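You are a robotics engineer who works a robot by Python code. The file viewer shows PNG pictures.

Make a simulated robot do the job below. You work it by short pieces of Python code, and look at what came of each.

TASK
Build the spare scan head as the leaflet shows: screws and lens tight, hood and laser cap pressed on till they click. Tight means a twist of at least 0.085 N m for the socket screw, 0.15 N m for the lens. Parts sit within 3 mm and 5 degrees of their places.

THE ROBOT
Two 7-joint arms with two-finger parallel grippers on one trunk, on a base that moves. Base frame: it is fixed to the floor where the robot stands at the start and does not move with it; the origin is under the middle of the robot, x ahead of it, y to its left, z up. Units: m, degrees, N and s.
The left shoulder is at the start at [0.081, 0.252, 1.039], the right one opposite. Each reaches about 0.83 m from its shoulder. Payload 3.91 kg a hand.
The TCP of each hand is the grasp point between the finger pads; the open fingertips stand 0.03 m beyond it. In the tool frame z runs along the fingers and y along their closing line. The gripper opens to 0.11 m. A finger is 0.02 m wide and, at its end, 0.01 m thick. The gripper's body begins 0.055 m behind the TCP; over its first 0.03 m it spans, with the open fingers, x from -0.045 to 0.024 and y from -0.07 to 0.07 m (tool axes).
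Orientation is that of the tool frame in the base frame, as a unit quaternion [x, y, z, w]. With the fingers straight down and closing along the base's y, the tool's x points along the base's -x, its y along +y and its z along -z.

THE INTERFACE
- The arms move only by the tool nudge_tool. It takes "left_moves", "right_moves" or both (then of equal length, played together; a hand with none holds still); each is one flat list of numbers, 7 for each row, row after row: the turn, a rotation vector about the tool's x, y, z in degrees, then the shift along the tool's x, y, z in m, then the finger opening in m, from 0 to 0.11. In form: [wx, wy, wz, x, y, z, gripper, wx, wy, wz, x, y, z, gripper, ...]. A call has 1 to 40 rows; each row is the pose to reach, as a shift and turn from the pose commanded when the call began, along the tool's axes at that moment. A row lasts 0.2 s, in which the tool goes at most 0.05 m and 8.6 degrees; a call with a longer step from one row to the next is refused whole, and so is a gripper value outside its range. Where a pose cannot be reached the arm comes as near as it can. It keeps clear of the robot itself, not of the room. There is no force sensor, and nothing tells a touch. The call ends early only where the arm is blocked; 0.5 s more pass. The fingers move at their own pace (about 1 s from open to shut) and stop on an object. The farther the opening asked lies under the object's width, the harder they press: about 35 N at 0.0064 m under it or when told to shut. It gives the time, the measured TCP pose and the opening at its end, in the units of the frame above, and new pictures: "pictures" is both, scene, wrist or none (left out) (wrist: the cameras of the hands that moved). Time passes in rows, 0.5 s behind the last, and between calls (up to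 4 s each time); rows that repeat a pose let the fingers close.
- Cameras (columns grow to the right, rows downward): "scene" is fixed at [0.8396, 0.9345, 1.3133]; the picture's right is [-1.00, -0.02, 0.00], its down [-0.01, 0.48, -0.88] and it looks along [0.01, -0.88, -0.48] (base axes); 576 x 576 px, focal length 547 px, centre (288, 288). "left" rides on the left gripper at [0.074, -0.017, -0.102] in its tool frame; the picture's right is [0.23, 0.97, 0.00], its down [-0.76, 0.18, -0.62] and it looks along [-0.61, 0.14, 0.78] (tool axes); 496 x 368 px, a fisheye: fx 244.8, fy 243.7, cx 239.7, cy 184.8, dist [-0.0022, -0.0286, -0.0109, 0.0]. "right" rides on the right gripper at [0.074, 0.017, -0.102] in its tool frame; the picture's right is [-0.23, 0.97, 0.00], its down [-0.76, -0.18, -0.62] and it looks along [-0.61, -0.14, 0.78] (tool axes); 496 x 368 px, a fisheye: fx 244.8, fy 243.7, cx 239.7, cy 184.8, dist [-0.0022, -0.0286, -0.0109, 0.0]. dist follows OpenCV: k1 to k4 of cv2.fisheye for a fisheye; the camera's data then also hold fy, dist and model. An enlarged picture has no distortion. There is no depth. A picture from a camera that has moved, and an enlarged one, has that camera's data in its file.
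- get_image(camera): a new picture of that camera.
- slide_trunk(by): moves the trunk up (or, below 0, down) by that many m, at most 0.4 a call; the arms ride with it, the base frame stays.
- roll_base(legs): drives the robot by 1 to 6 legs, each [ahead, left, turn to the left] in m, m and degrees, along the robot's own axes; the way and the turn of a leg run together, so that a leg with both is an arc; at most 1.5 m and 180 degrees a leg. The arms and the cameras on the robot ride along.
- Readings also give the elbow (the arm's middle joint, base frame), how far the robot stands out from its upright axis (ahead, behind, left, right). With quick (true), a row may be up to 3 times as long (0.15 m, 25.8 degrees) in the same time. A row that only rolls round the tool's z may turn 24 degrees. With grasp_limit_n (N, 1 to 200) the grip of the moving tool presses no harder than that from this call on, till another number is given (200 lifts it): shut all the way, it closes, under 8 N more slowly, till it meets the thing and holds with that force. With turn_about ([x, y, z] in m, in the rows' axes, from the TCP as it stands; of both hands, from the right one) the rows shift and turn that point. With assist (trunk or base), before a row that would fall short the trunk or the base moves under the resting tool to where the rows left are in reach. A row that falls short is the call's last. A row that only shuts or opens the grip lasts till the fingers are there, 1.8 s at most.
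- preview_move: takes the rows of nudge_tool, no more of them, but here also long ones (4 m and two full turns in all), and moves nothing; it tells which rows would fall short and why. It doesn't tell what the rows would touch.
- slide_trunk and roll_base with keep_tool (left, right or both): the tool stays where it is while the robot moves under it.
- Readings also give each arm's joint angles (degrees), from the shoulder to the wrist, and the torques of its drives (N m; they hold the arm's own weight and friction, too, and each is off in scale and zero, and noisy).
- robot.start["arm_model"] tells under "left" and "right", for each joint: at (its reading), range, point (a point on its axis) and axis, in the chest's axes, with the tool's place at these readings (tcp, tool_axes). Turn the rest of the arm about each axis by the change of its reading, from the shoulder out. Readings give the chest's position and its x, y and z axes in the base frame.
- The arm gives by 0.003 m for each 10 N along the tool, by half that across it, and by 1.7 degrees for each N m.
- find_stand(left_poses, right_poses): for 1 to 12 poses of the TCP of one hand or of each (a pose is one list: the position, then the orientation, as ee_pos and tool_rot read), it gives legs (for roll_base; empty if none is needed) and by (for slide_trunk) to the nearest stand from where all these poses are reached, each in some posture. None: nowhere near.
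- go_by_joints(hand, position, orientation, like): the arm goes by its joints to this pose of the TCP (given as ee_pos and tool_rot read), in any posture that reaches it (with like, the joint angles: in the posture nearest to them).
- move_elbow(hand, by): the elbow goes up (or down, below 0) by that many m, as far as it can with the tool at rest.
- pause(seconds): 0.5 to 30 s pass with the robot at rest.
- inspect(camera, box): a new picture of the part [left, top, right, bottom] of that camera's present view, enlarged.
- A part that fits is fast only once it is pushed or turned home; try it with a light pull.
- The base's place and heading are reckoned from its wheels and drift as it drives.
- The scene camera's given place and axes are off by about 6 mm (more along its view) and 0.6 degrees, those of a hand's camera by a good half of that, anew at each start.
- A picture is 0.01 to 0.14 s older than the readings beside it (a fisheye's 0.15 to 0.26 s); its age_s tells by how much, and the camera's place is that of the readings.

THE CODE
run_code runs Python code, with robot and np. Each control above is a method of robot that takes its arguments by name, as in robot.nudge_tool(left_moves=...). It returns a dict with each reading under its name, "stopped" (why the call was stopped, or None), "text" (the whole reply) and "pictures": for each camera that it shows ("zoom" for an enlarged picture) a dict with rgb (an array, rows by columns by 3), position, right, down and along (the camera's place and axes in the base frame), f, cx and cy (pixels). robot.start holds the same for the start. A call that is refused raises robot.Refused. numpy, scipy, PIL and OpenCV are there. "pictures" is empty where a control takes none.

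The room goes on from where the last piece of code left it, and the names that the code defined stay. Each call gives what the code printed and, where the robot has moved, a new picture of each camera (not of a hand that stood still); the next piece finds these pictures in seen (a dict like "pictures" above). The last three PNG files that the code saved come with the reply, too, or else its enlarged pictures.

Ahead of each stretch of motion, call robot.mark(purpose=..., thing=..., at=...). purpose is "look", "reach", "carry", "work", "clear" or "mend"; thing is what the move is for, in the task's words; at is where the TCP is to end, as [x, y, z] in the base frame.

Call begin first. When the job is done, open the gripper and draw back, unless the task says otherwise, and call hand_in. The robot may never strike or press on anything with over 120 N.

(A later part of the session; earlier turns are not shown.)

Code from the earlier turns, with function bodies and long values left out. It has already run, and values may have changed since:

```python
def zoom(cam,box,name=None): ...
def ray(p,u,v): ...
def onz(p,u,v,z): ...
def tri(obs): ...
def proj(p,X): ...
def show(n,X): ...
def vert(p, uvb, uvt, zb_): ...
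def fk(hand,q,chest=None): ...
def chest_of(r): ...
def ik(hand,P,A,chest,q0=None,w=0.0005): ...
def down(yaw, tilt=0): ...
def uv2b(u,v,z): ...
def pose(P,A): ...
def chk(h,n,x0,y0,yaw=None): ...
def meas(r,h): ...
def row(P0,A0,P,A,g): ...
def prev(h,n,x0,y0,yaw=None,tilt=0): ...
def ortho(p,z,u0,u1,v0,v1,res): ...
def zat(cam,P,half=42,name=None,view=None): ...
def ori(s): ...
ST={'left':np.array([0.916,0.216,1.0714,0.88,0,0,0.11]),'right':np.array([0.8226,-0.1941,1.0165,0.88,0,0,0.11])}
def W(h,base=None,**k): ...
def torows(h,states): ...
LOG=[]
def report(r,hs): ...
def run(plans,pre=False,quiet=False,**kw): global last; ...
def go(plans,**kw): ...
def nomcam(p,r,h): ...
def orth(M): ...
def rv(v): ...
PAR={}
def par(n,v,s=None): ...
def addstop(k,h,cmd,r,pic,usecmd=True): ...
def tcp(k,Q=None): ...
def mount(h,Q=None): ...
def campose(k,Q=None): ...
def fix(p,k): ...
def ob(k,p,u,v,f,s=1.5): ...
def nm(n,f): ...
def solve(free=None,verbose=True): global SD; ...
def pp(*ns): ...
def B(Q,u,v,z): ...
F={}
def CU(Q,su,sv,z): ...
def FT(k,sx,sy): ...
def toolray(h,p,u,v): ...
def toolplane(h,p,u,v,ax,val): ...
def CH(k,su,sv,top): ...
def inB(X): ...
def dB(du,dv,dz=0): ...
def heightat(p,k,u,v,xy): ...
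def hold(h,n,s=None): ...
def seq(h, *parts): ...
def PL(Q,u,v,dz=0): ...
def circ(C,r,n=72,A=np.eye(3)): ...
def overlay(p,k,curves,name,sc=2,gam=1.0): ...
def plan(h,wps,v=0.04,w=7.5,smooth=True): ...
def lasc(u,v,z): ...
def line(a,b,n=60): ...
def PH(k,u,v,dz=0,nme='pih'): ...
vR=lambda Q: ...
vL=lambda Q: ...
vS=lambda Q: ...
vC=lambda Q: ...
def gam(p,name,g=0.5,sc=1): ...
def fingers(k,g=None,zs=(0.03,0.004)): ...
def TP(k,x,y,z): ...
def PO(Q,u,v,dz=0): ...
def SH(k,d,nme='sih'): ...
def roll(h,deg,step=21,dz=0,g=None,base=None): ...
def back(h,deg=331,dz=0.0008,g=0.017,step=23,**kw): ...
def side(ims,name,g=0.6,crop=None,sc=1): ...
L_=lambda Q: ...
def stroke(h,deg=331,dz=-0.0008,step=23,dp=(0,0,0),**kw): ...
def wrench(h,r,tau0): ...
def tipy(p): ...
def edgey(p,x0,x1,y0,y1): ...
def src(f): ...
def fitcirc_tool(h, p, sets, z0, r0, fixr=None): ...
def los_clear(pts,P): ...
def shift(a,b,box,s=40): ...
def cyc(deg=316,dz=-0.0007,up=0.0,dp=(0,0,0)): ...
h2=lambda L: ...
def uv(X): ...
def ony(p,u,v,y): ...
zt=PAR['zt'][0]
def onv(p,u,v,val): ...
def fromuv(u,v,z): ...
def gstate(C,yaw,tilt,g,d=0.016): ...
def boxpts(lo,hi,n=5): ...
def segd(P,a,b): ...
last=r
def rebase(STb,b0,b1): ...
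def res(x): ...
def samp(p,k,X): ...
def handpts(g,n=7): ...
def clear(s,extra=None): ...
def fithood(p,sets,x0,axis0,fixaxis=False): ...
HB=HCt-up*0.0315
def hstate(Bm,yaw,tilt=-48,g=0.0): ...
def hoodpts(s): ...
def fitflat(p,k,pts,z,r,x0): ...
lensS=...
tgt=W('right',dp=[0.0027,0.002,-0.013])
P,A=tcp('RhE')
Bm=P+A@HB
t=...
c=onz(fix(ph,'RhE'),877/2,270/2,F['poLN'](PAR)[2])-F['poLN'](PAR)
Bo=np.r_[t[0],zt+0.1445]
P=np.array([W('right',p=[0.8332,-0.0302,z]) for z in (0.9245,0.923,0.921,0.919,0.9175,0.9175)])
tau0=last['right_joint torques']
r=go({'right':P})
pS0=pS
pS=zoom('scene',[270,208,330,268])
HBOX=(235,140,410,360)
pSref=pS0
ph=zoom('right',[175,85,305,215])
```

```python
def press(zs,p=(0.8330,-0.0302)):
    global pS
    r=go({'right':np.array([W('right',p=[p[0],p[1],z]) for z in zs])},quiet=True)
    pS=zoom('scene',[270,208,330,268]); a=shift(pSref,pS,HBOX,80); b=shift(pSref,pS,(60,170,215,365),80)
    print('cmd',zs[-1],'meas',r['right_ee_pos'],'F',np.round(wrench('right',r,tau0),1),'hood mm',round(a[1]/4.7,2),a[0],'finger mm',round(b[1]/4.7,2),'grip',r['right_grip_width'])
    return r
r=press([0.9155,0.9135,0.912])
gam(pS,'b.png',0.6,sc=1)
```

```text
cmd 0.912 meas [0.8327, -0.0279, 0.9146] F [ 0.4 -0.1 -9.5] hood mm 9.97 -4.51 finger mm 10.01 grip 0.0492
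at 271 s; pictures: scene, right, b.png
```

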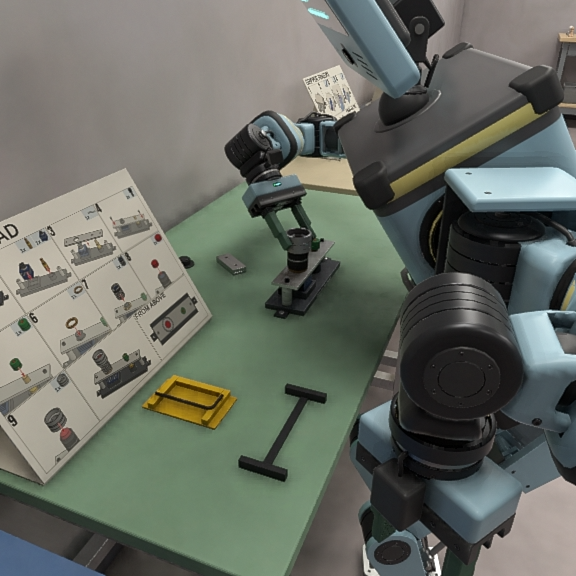

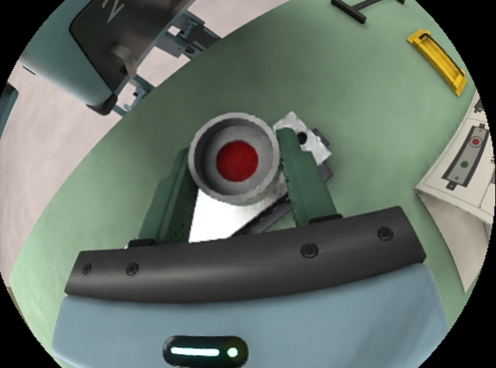

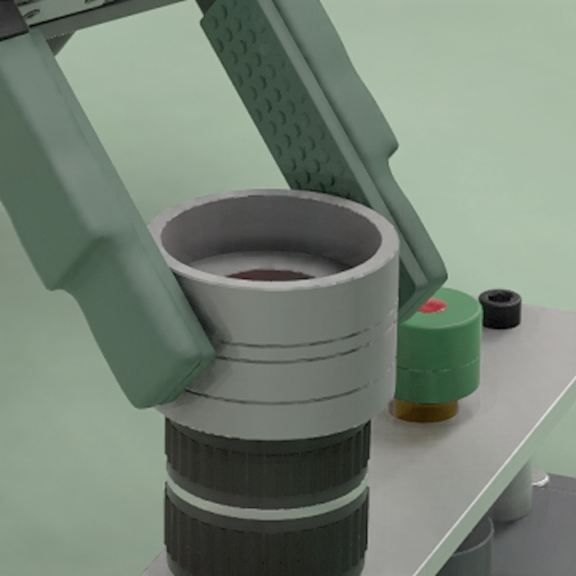

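```python
r=press([0.9105,0.909])
gam(pS,'b.png',0.6,sc=1)
```

```text
cmd 0.909 meas [0.8328, -0.0281, 0.9146] F [  1.7  -0.8 -20.7] hood mm 9.93 -4.84 finger mm 9.99 grip 0.0492
at 272 s; pictures: scene, b.png
```

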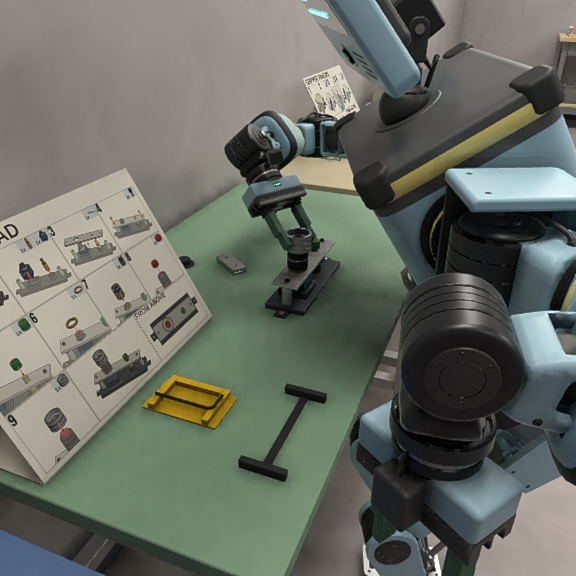

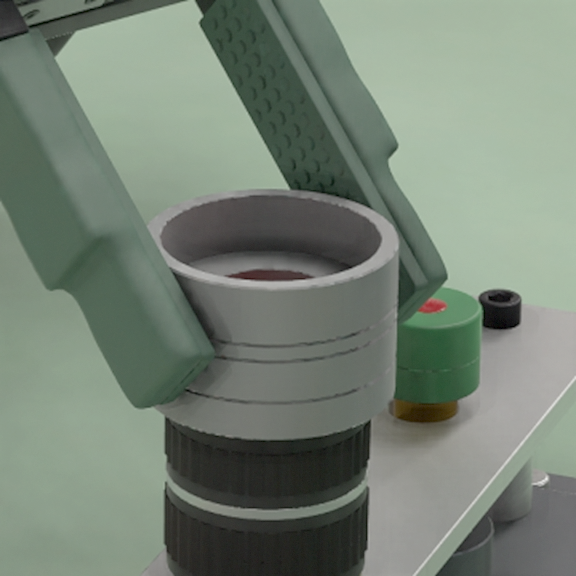

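```python
robot.mark(purpose='work',thing='hood',at=[0.833,-0.0295,0.915])
r=press([0.911,0.9128],p=(0.8329,-0.0298))
r=press([0.9140],p=(0.8329,-0.0296))
gam(pS,'b.png',0.6,sc=1)
```

```text
cmd 0.9128 meas [0.8331, -0.0278, 0.9146] F [ 2.4  1.5 -9. ] hood mm 10.0 -5.55 finger mm 10.12 grip 0.0492
cmd 0.914 meas [0.8329, -0.0277, 0.9147] F [ 1.6 -1.4 -1. ] hood mm 9.98 -6.1 finger mm 10.04 grip 0.0492
at 273 s; pictures: scene, b.png
```

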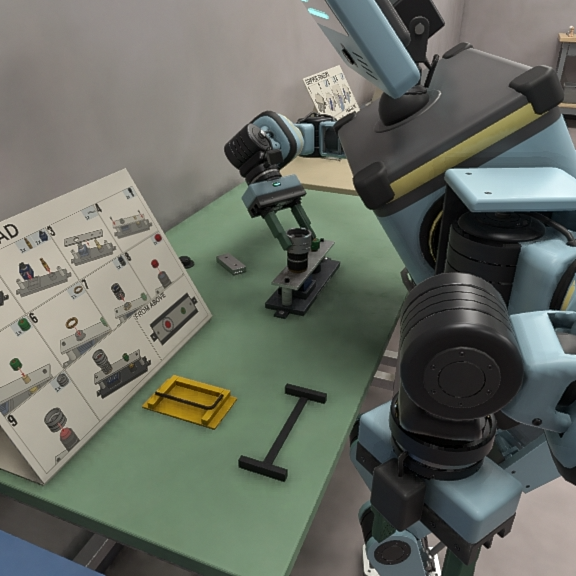

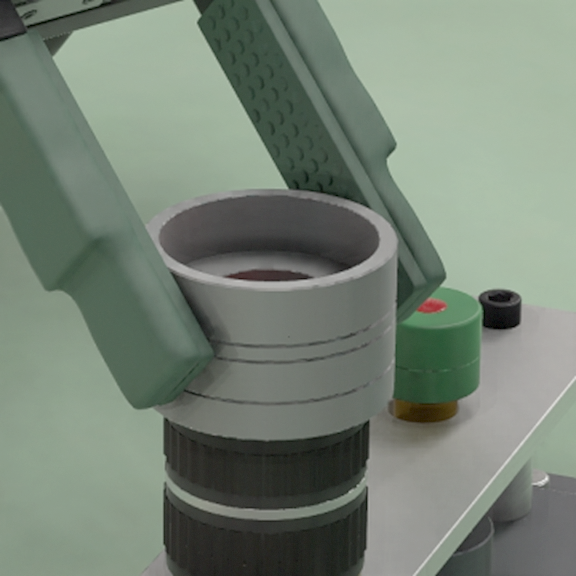

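```python
r=press([0.9151],p=(0.8328,-0.0295))
gam(pS,'b.png',0.6,sc=1)
```

```text
cmd 0.9151 meas [0.8328, -0.0277, 0.9147] F [ 0.3 -1.9  1. ] hood mm 10.02 -4.75 finger mm 10.0 grip 0.0492
at 273 s; pictures: scene, b.png
```

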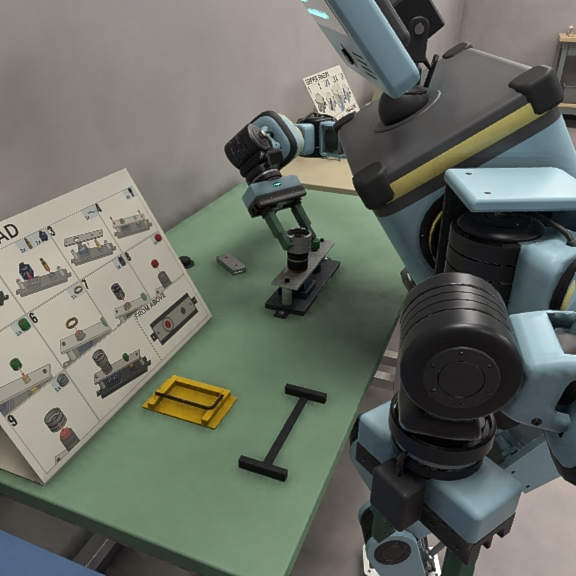

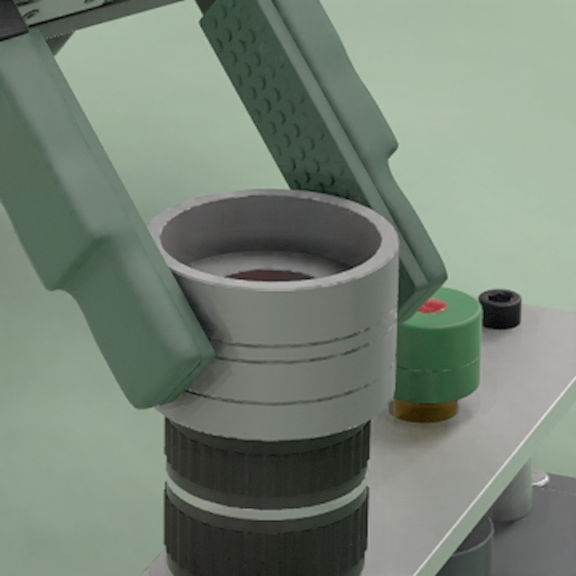

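```python
r=press([0.9160],p=(0.8328,-0.0293))
gam(pS,'b.png',0.6,sc=1)
```

```text
cmd 0.916 meas [0.8334, -0.0295, 0.9156] F [0.3 0.4 1.4] hood mm 10.09 -4.31 finger mm 10.15 grip 0.0492
at 274 s; pictures: scene, b.png
```

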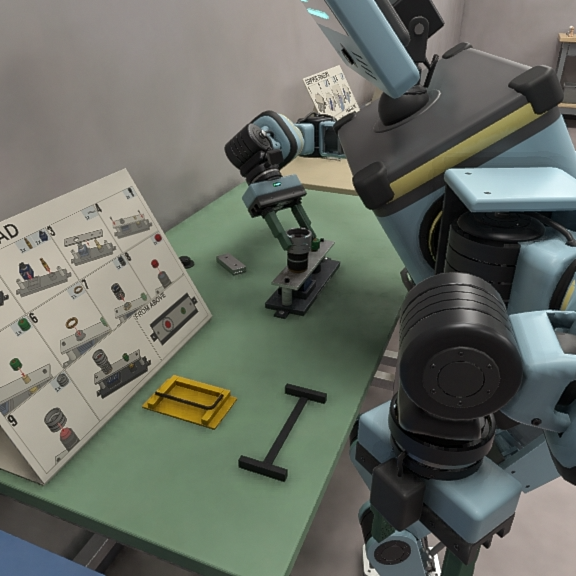

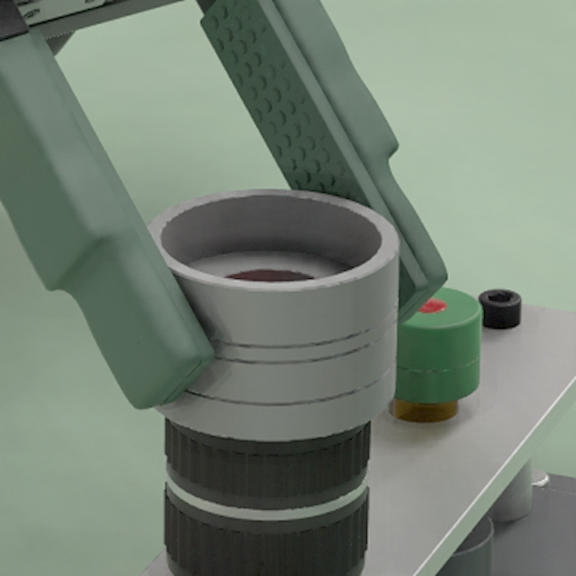

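```python
print(last['right_joint torques'],tau0)
r=press([0.9168],p=(0.8328,-0.0293))
print(last['right_joint torques'],last['chest position'])
gam(pS,'b.png',0.6,sc=1)
```

```text
[10.59, 1.36, 6.7, 1.42, 0.66, -0.44, -0.21] [9.87, 1.14, 6.96, 1.43, 0.48, -0.2, -0.19]
cmd 0.9168 meas [0.8334, -0.0295, 0.9156] F [0.2 2.1 4.3] hood mm 10.15 -4.42 finger mm 10.25 grip 0.0492
[11.31, 0.39, 7.68, 1.7, 1.03, -0.78, -0.13] [0.6021, 0.1346, 1.0654]
at 274 s; pictures: scene, b.png
```

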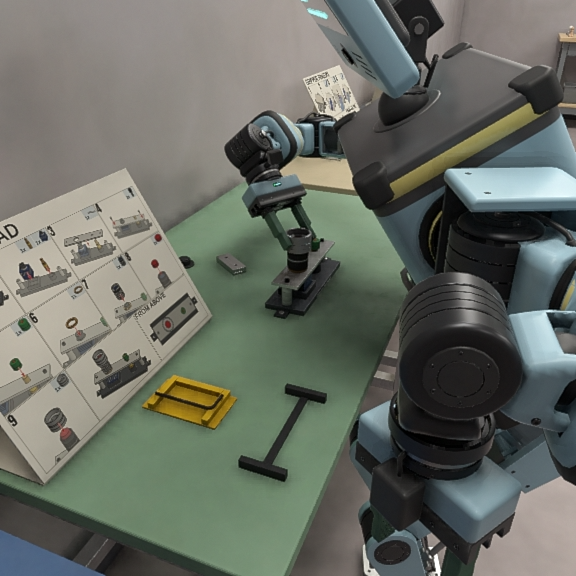

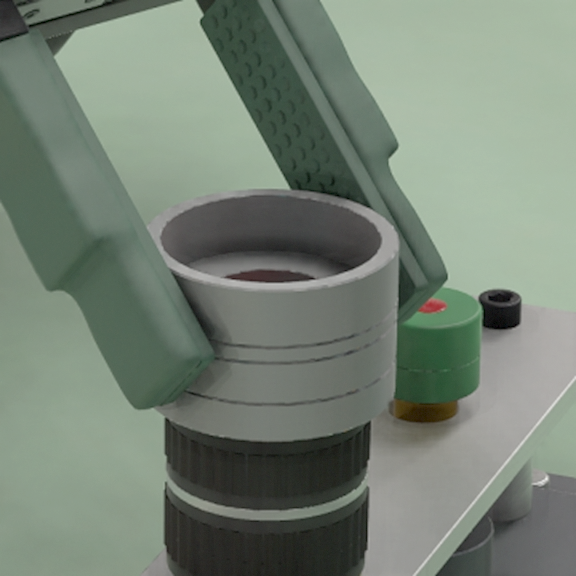

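```python
end=W('right',p=[0.905,-0.125,1.0],g=0.075)
robot.mark(purpose='clear',thing='hood',at=[0.905,-0.125,1.0])
P=np.array([W('right',z=0.9143),W('right',z=0.9143,g=0.075)])
P=seq('right',P,[(W('right',p=[0.848,-0.048,0.945],g=0.075),0.016),(end,0.03)])
r=go({'right':P})
pS=zoom('scene',[270,208,330,268]); print(shift(pSref,pS,(300,160,395,360),80))
pA=zoom('scene',[250,215,356,321]); gam(pA,'a.png',0.65,sc=2)
pB=zoom('scene',[278,222,334,278]); z1=zoom('scene',[85,340,161,416]); side([pB,z1],'b.png',g=0.7)
pC=zoom('right',[130,0,330,200]); gam(pC,'c.png',0.7,sc=2)
```

```text
right cmd [  0.905  -0.125   1.    -50.    -48.      0.      0.075] | err mm [-0.2  1.1 -0.5] deg [-0.06 -0.05 -0.1 ] | grip 0.075
   q [107.3, 70.4, -58.4, 115.0, -39.2, 98.1, -73.5] tau [11.09, 2.09, 7.54, 1.01, 0.52, -0.07, -0.2]
   t 276.5 stopped None chest [0.6018, 0.1356, 1.0632]
(-4.39, 46.77, 0.925)
at 277 s; pictures: scene, right, a.png, b.png, c.png
```

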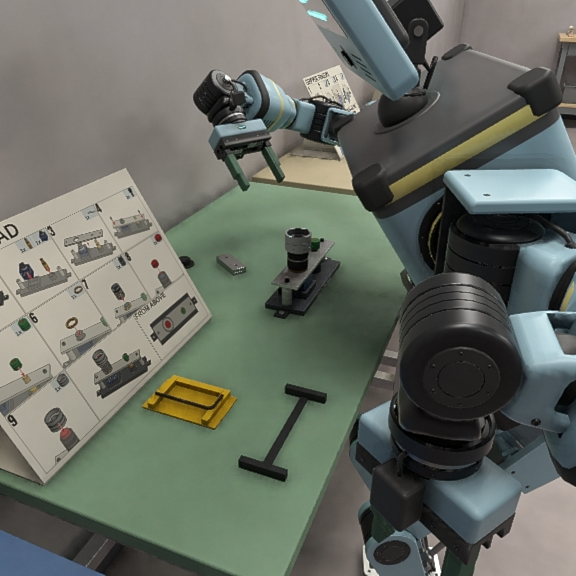

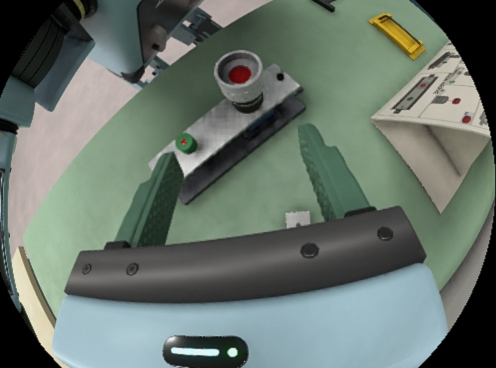

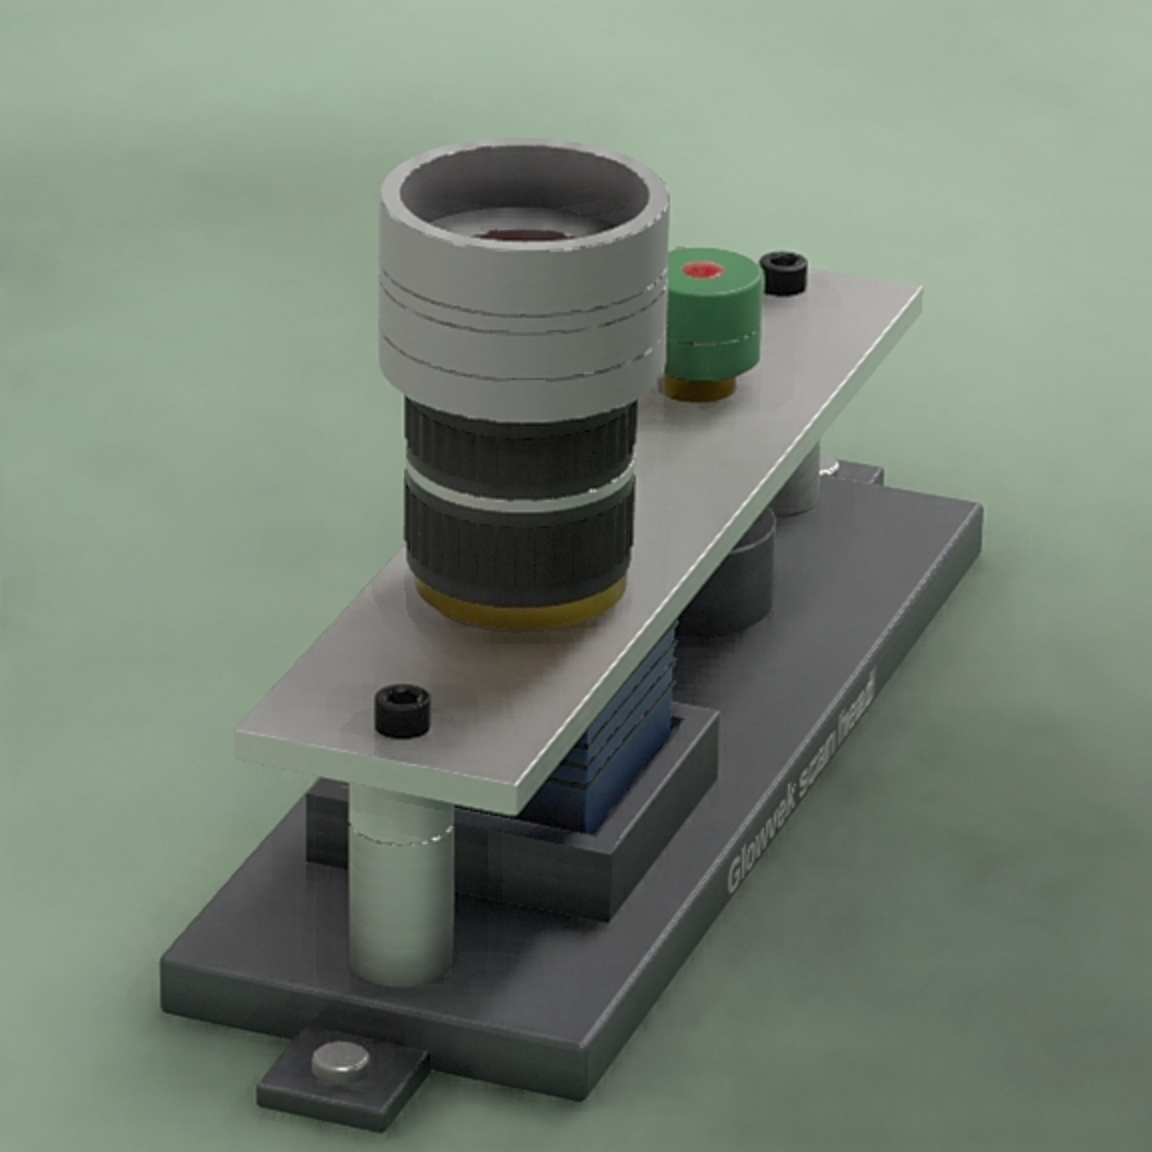

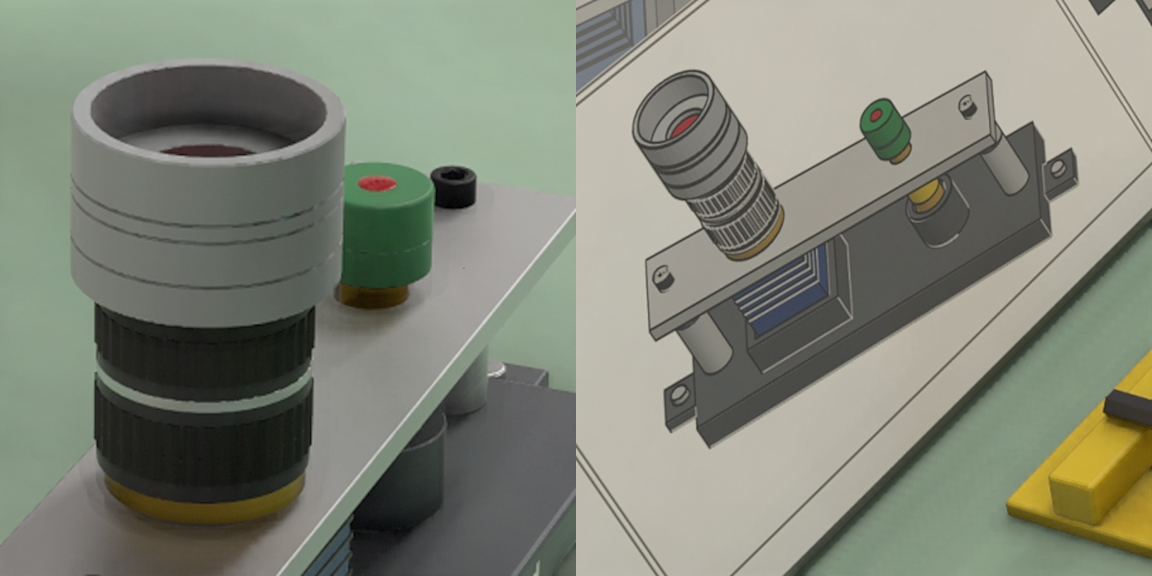

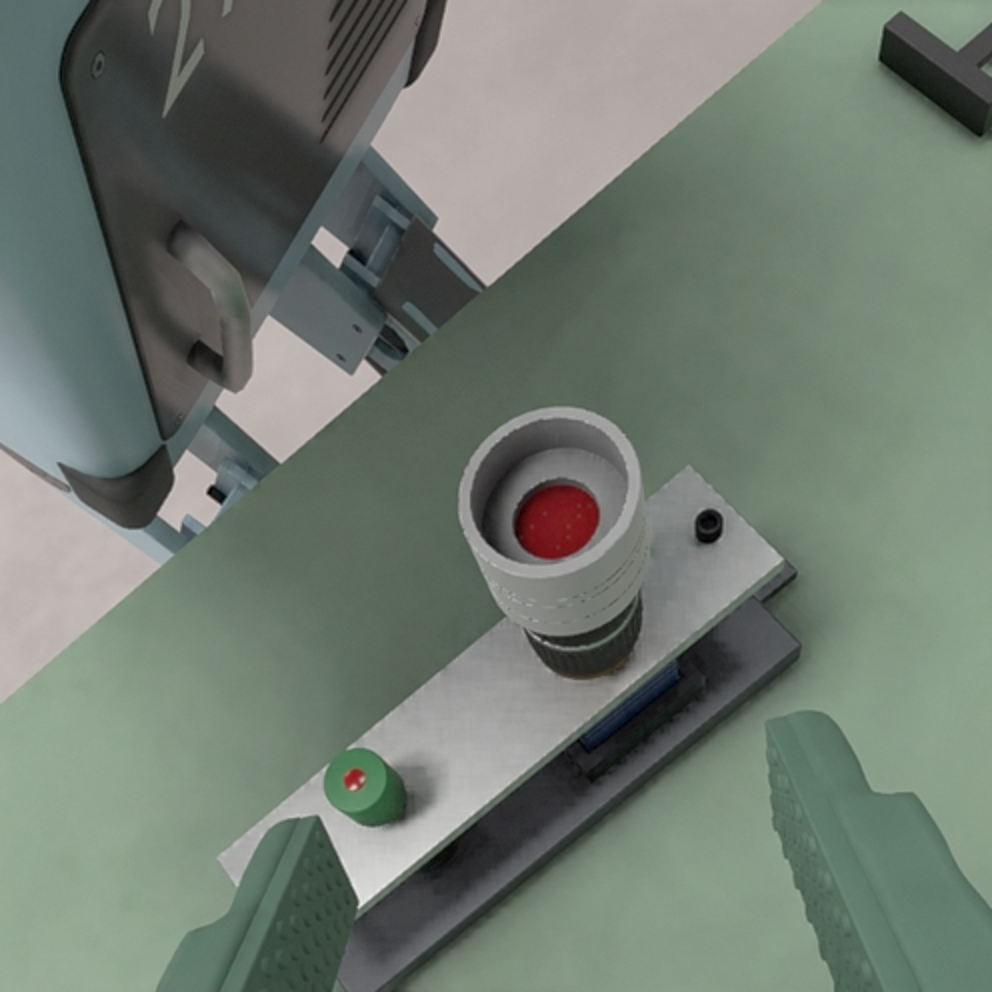

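```python
for st,r in LOG:
    for h in ('left','right'):
        s=st[h]
        for nme,v in (('L',0.1),('R',-0.1)):
            X=B(PAR,0,v,0.06)
            if np.hypot(*(s[:2]-X[:2]))<0.006 and s[6]==0 and s[2]<0.885: print(nme,h,r['clock'],np.round(s[2:4],4),r[h+'_grip_width'],'J7',r[h+'_joint torques'][6])
z1=zoom('scene',[92,180,162,250]); z2=zoom('scene',[135,285,205,355]); side([z1,z2],'a.png',g=0.8)
now=robot.get_image(camera='scene')['pictures']['scene']; s0=robot.start['pictures']['scene']
side([s0,now],'b.png',g=0.8)
for nme,box in dict(leaf=(20,250,180,420),tray=(140,372,240,432),stand=(235,382,330,482),block=(212,250,250,278)).items(): print(nme,shift(s0,now,box,10))
```

```text
L right 56.8 [  0.88 -10.  ] 0.0088 J7 -0.23
L right 58.1 [  0.8708 -10.    ] 0.0087 J7 -0.24
L right 61.1 [   0.8702 -245.    ] 0.0086 J7 -0.11
L right 69.7 [   0.8697 -246.    ] 0.0086 J7 -0.16
L right 78.6 [   0.8695 -246.    ] 0.0086 J7 -0.16
L right 86.6 [   0.8694 -246.    ] 0.0085 J7 -0.18
R right 99.6 [ 0.8842 76.    ] 0.0084 J7 -0.12
R right 101.3 [ 0.873 76.   ] 0.0084 J7 -0.19
R right 104.9 [   0.8715 -248.    ] 0.0083 J7 -0.11
R right 112.9 [   0.8712 -247.    ] 0.0087 J7 -0.16
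R right 121.3 [   0.8707 -247.    ] 0.0085 J7 -0.13
R right 129.4 [   0.8702 -247.    ] 0.0087 J7 -0.2
R right 136.9 [  0.8703 -96.    ] 0.0087 J7 -0.06
R right 138.2 [   0.87 -171.  ] 0.0082 J7 -0.01
R right 139.9 [   0.8775 -171.    ] 0.0082 J7 -0.14
L right 148.0 [0.8685 5.    ] 0.0086 J7 -0.2
L right 151.0 [   0.8682 -240.    ] 0.0086 J7 -0.04
L right 152.8 [   0.8812 -240.    ] 0.0 J7 -0.12
L right 154.7 [   0.8694 -240.    ] 0.0086 J7 -0.12
L right 155.8 [   0.8784 -240.    ] 0.0086 J7 -0.15
L right 156.2 [   0.8799 -240.    ] 0.0086 J7 -0.23
L right 156.7 [   0.8814 -240.    ] 0.0086 J7 -0.09
L right 157.3 [   0.8829 -240.    ] 0.0083 J7 -0.04
leaf (-0.0, -0.0, 0.99)
tray (-0.0, 0.0, 0.981)
stand (-10.0, -10.0, 0.056)
block (-0.04, 0.16, 0.648)
at 277 s; pictures: a.png, b.png
```

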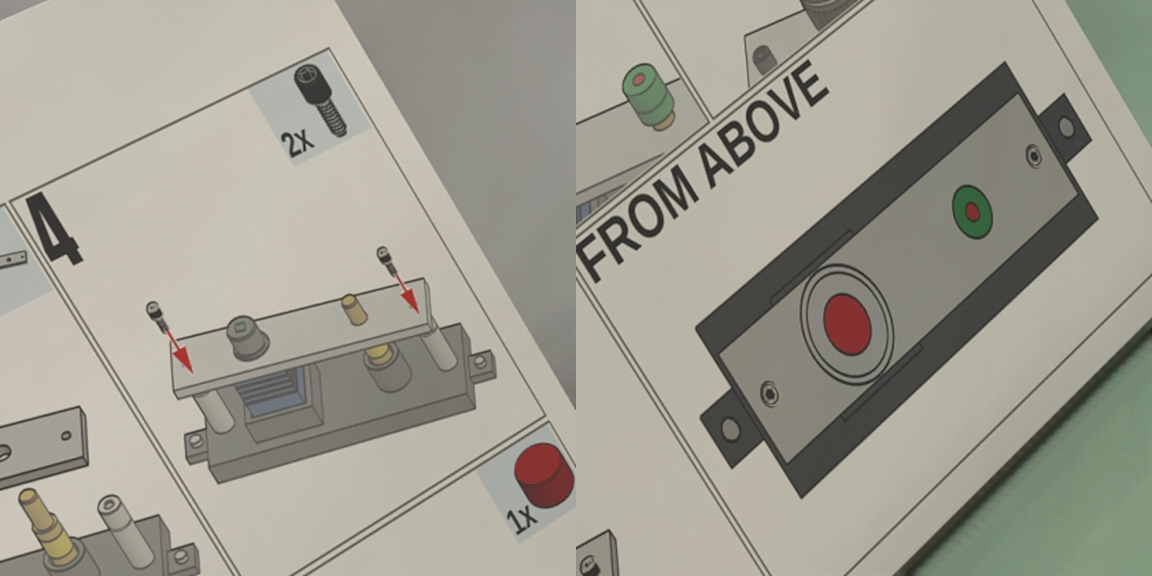

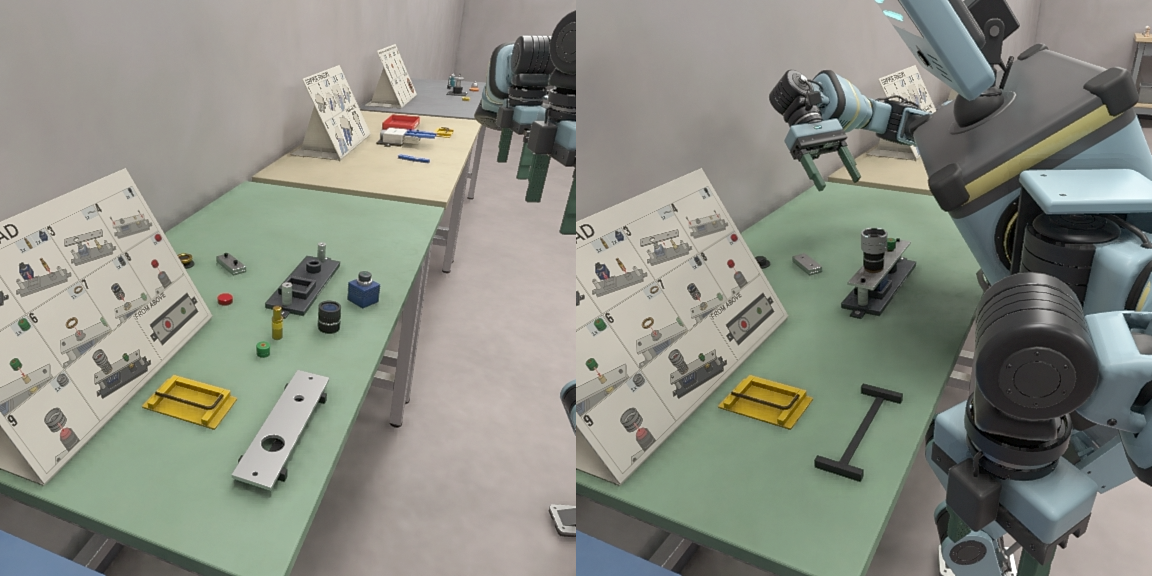

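Request:
hand_in()

```text
Handed in.
```

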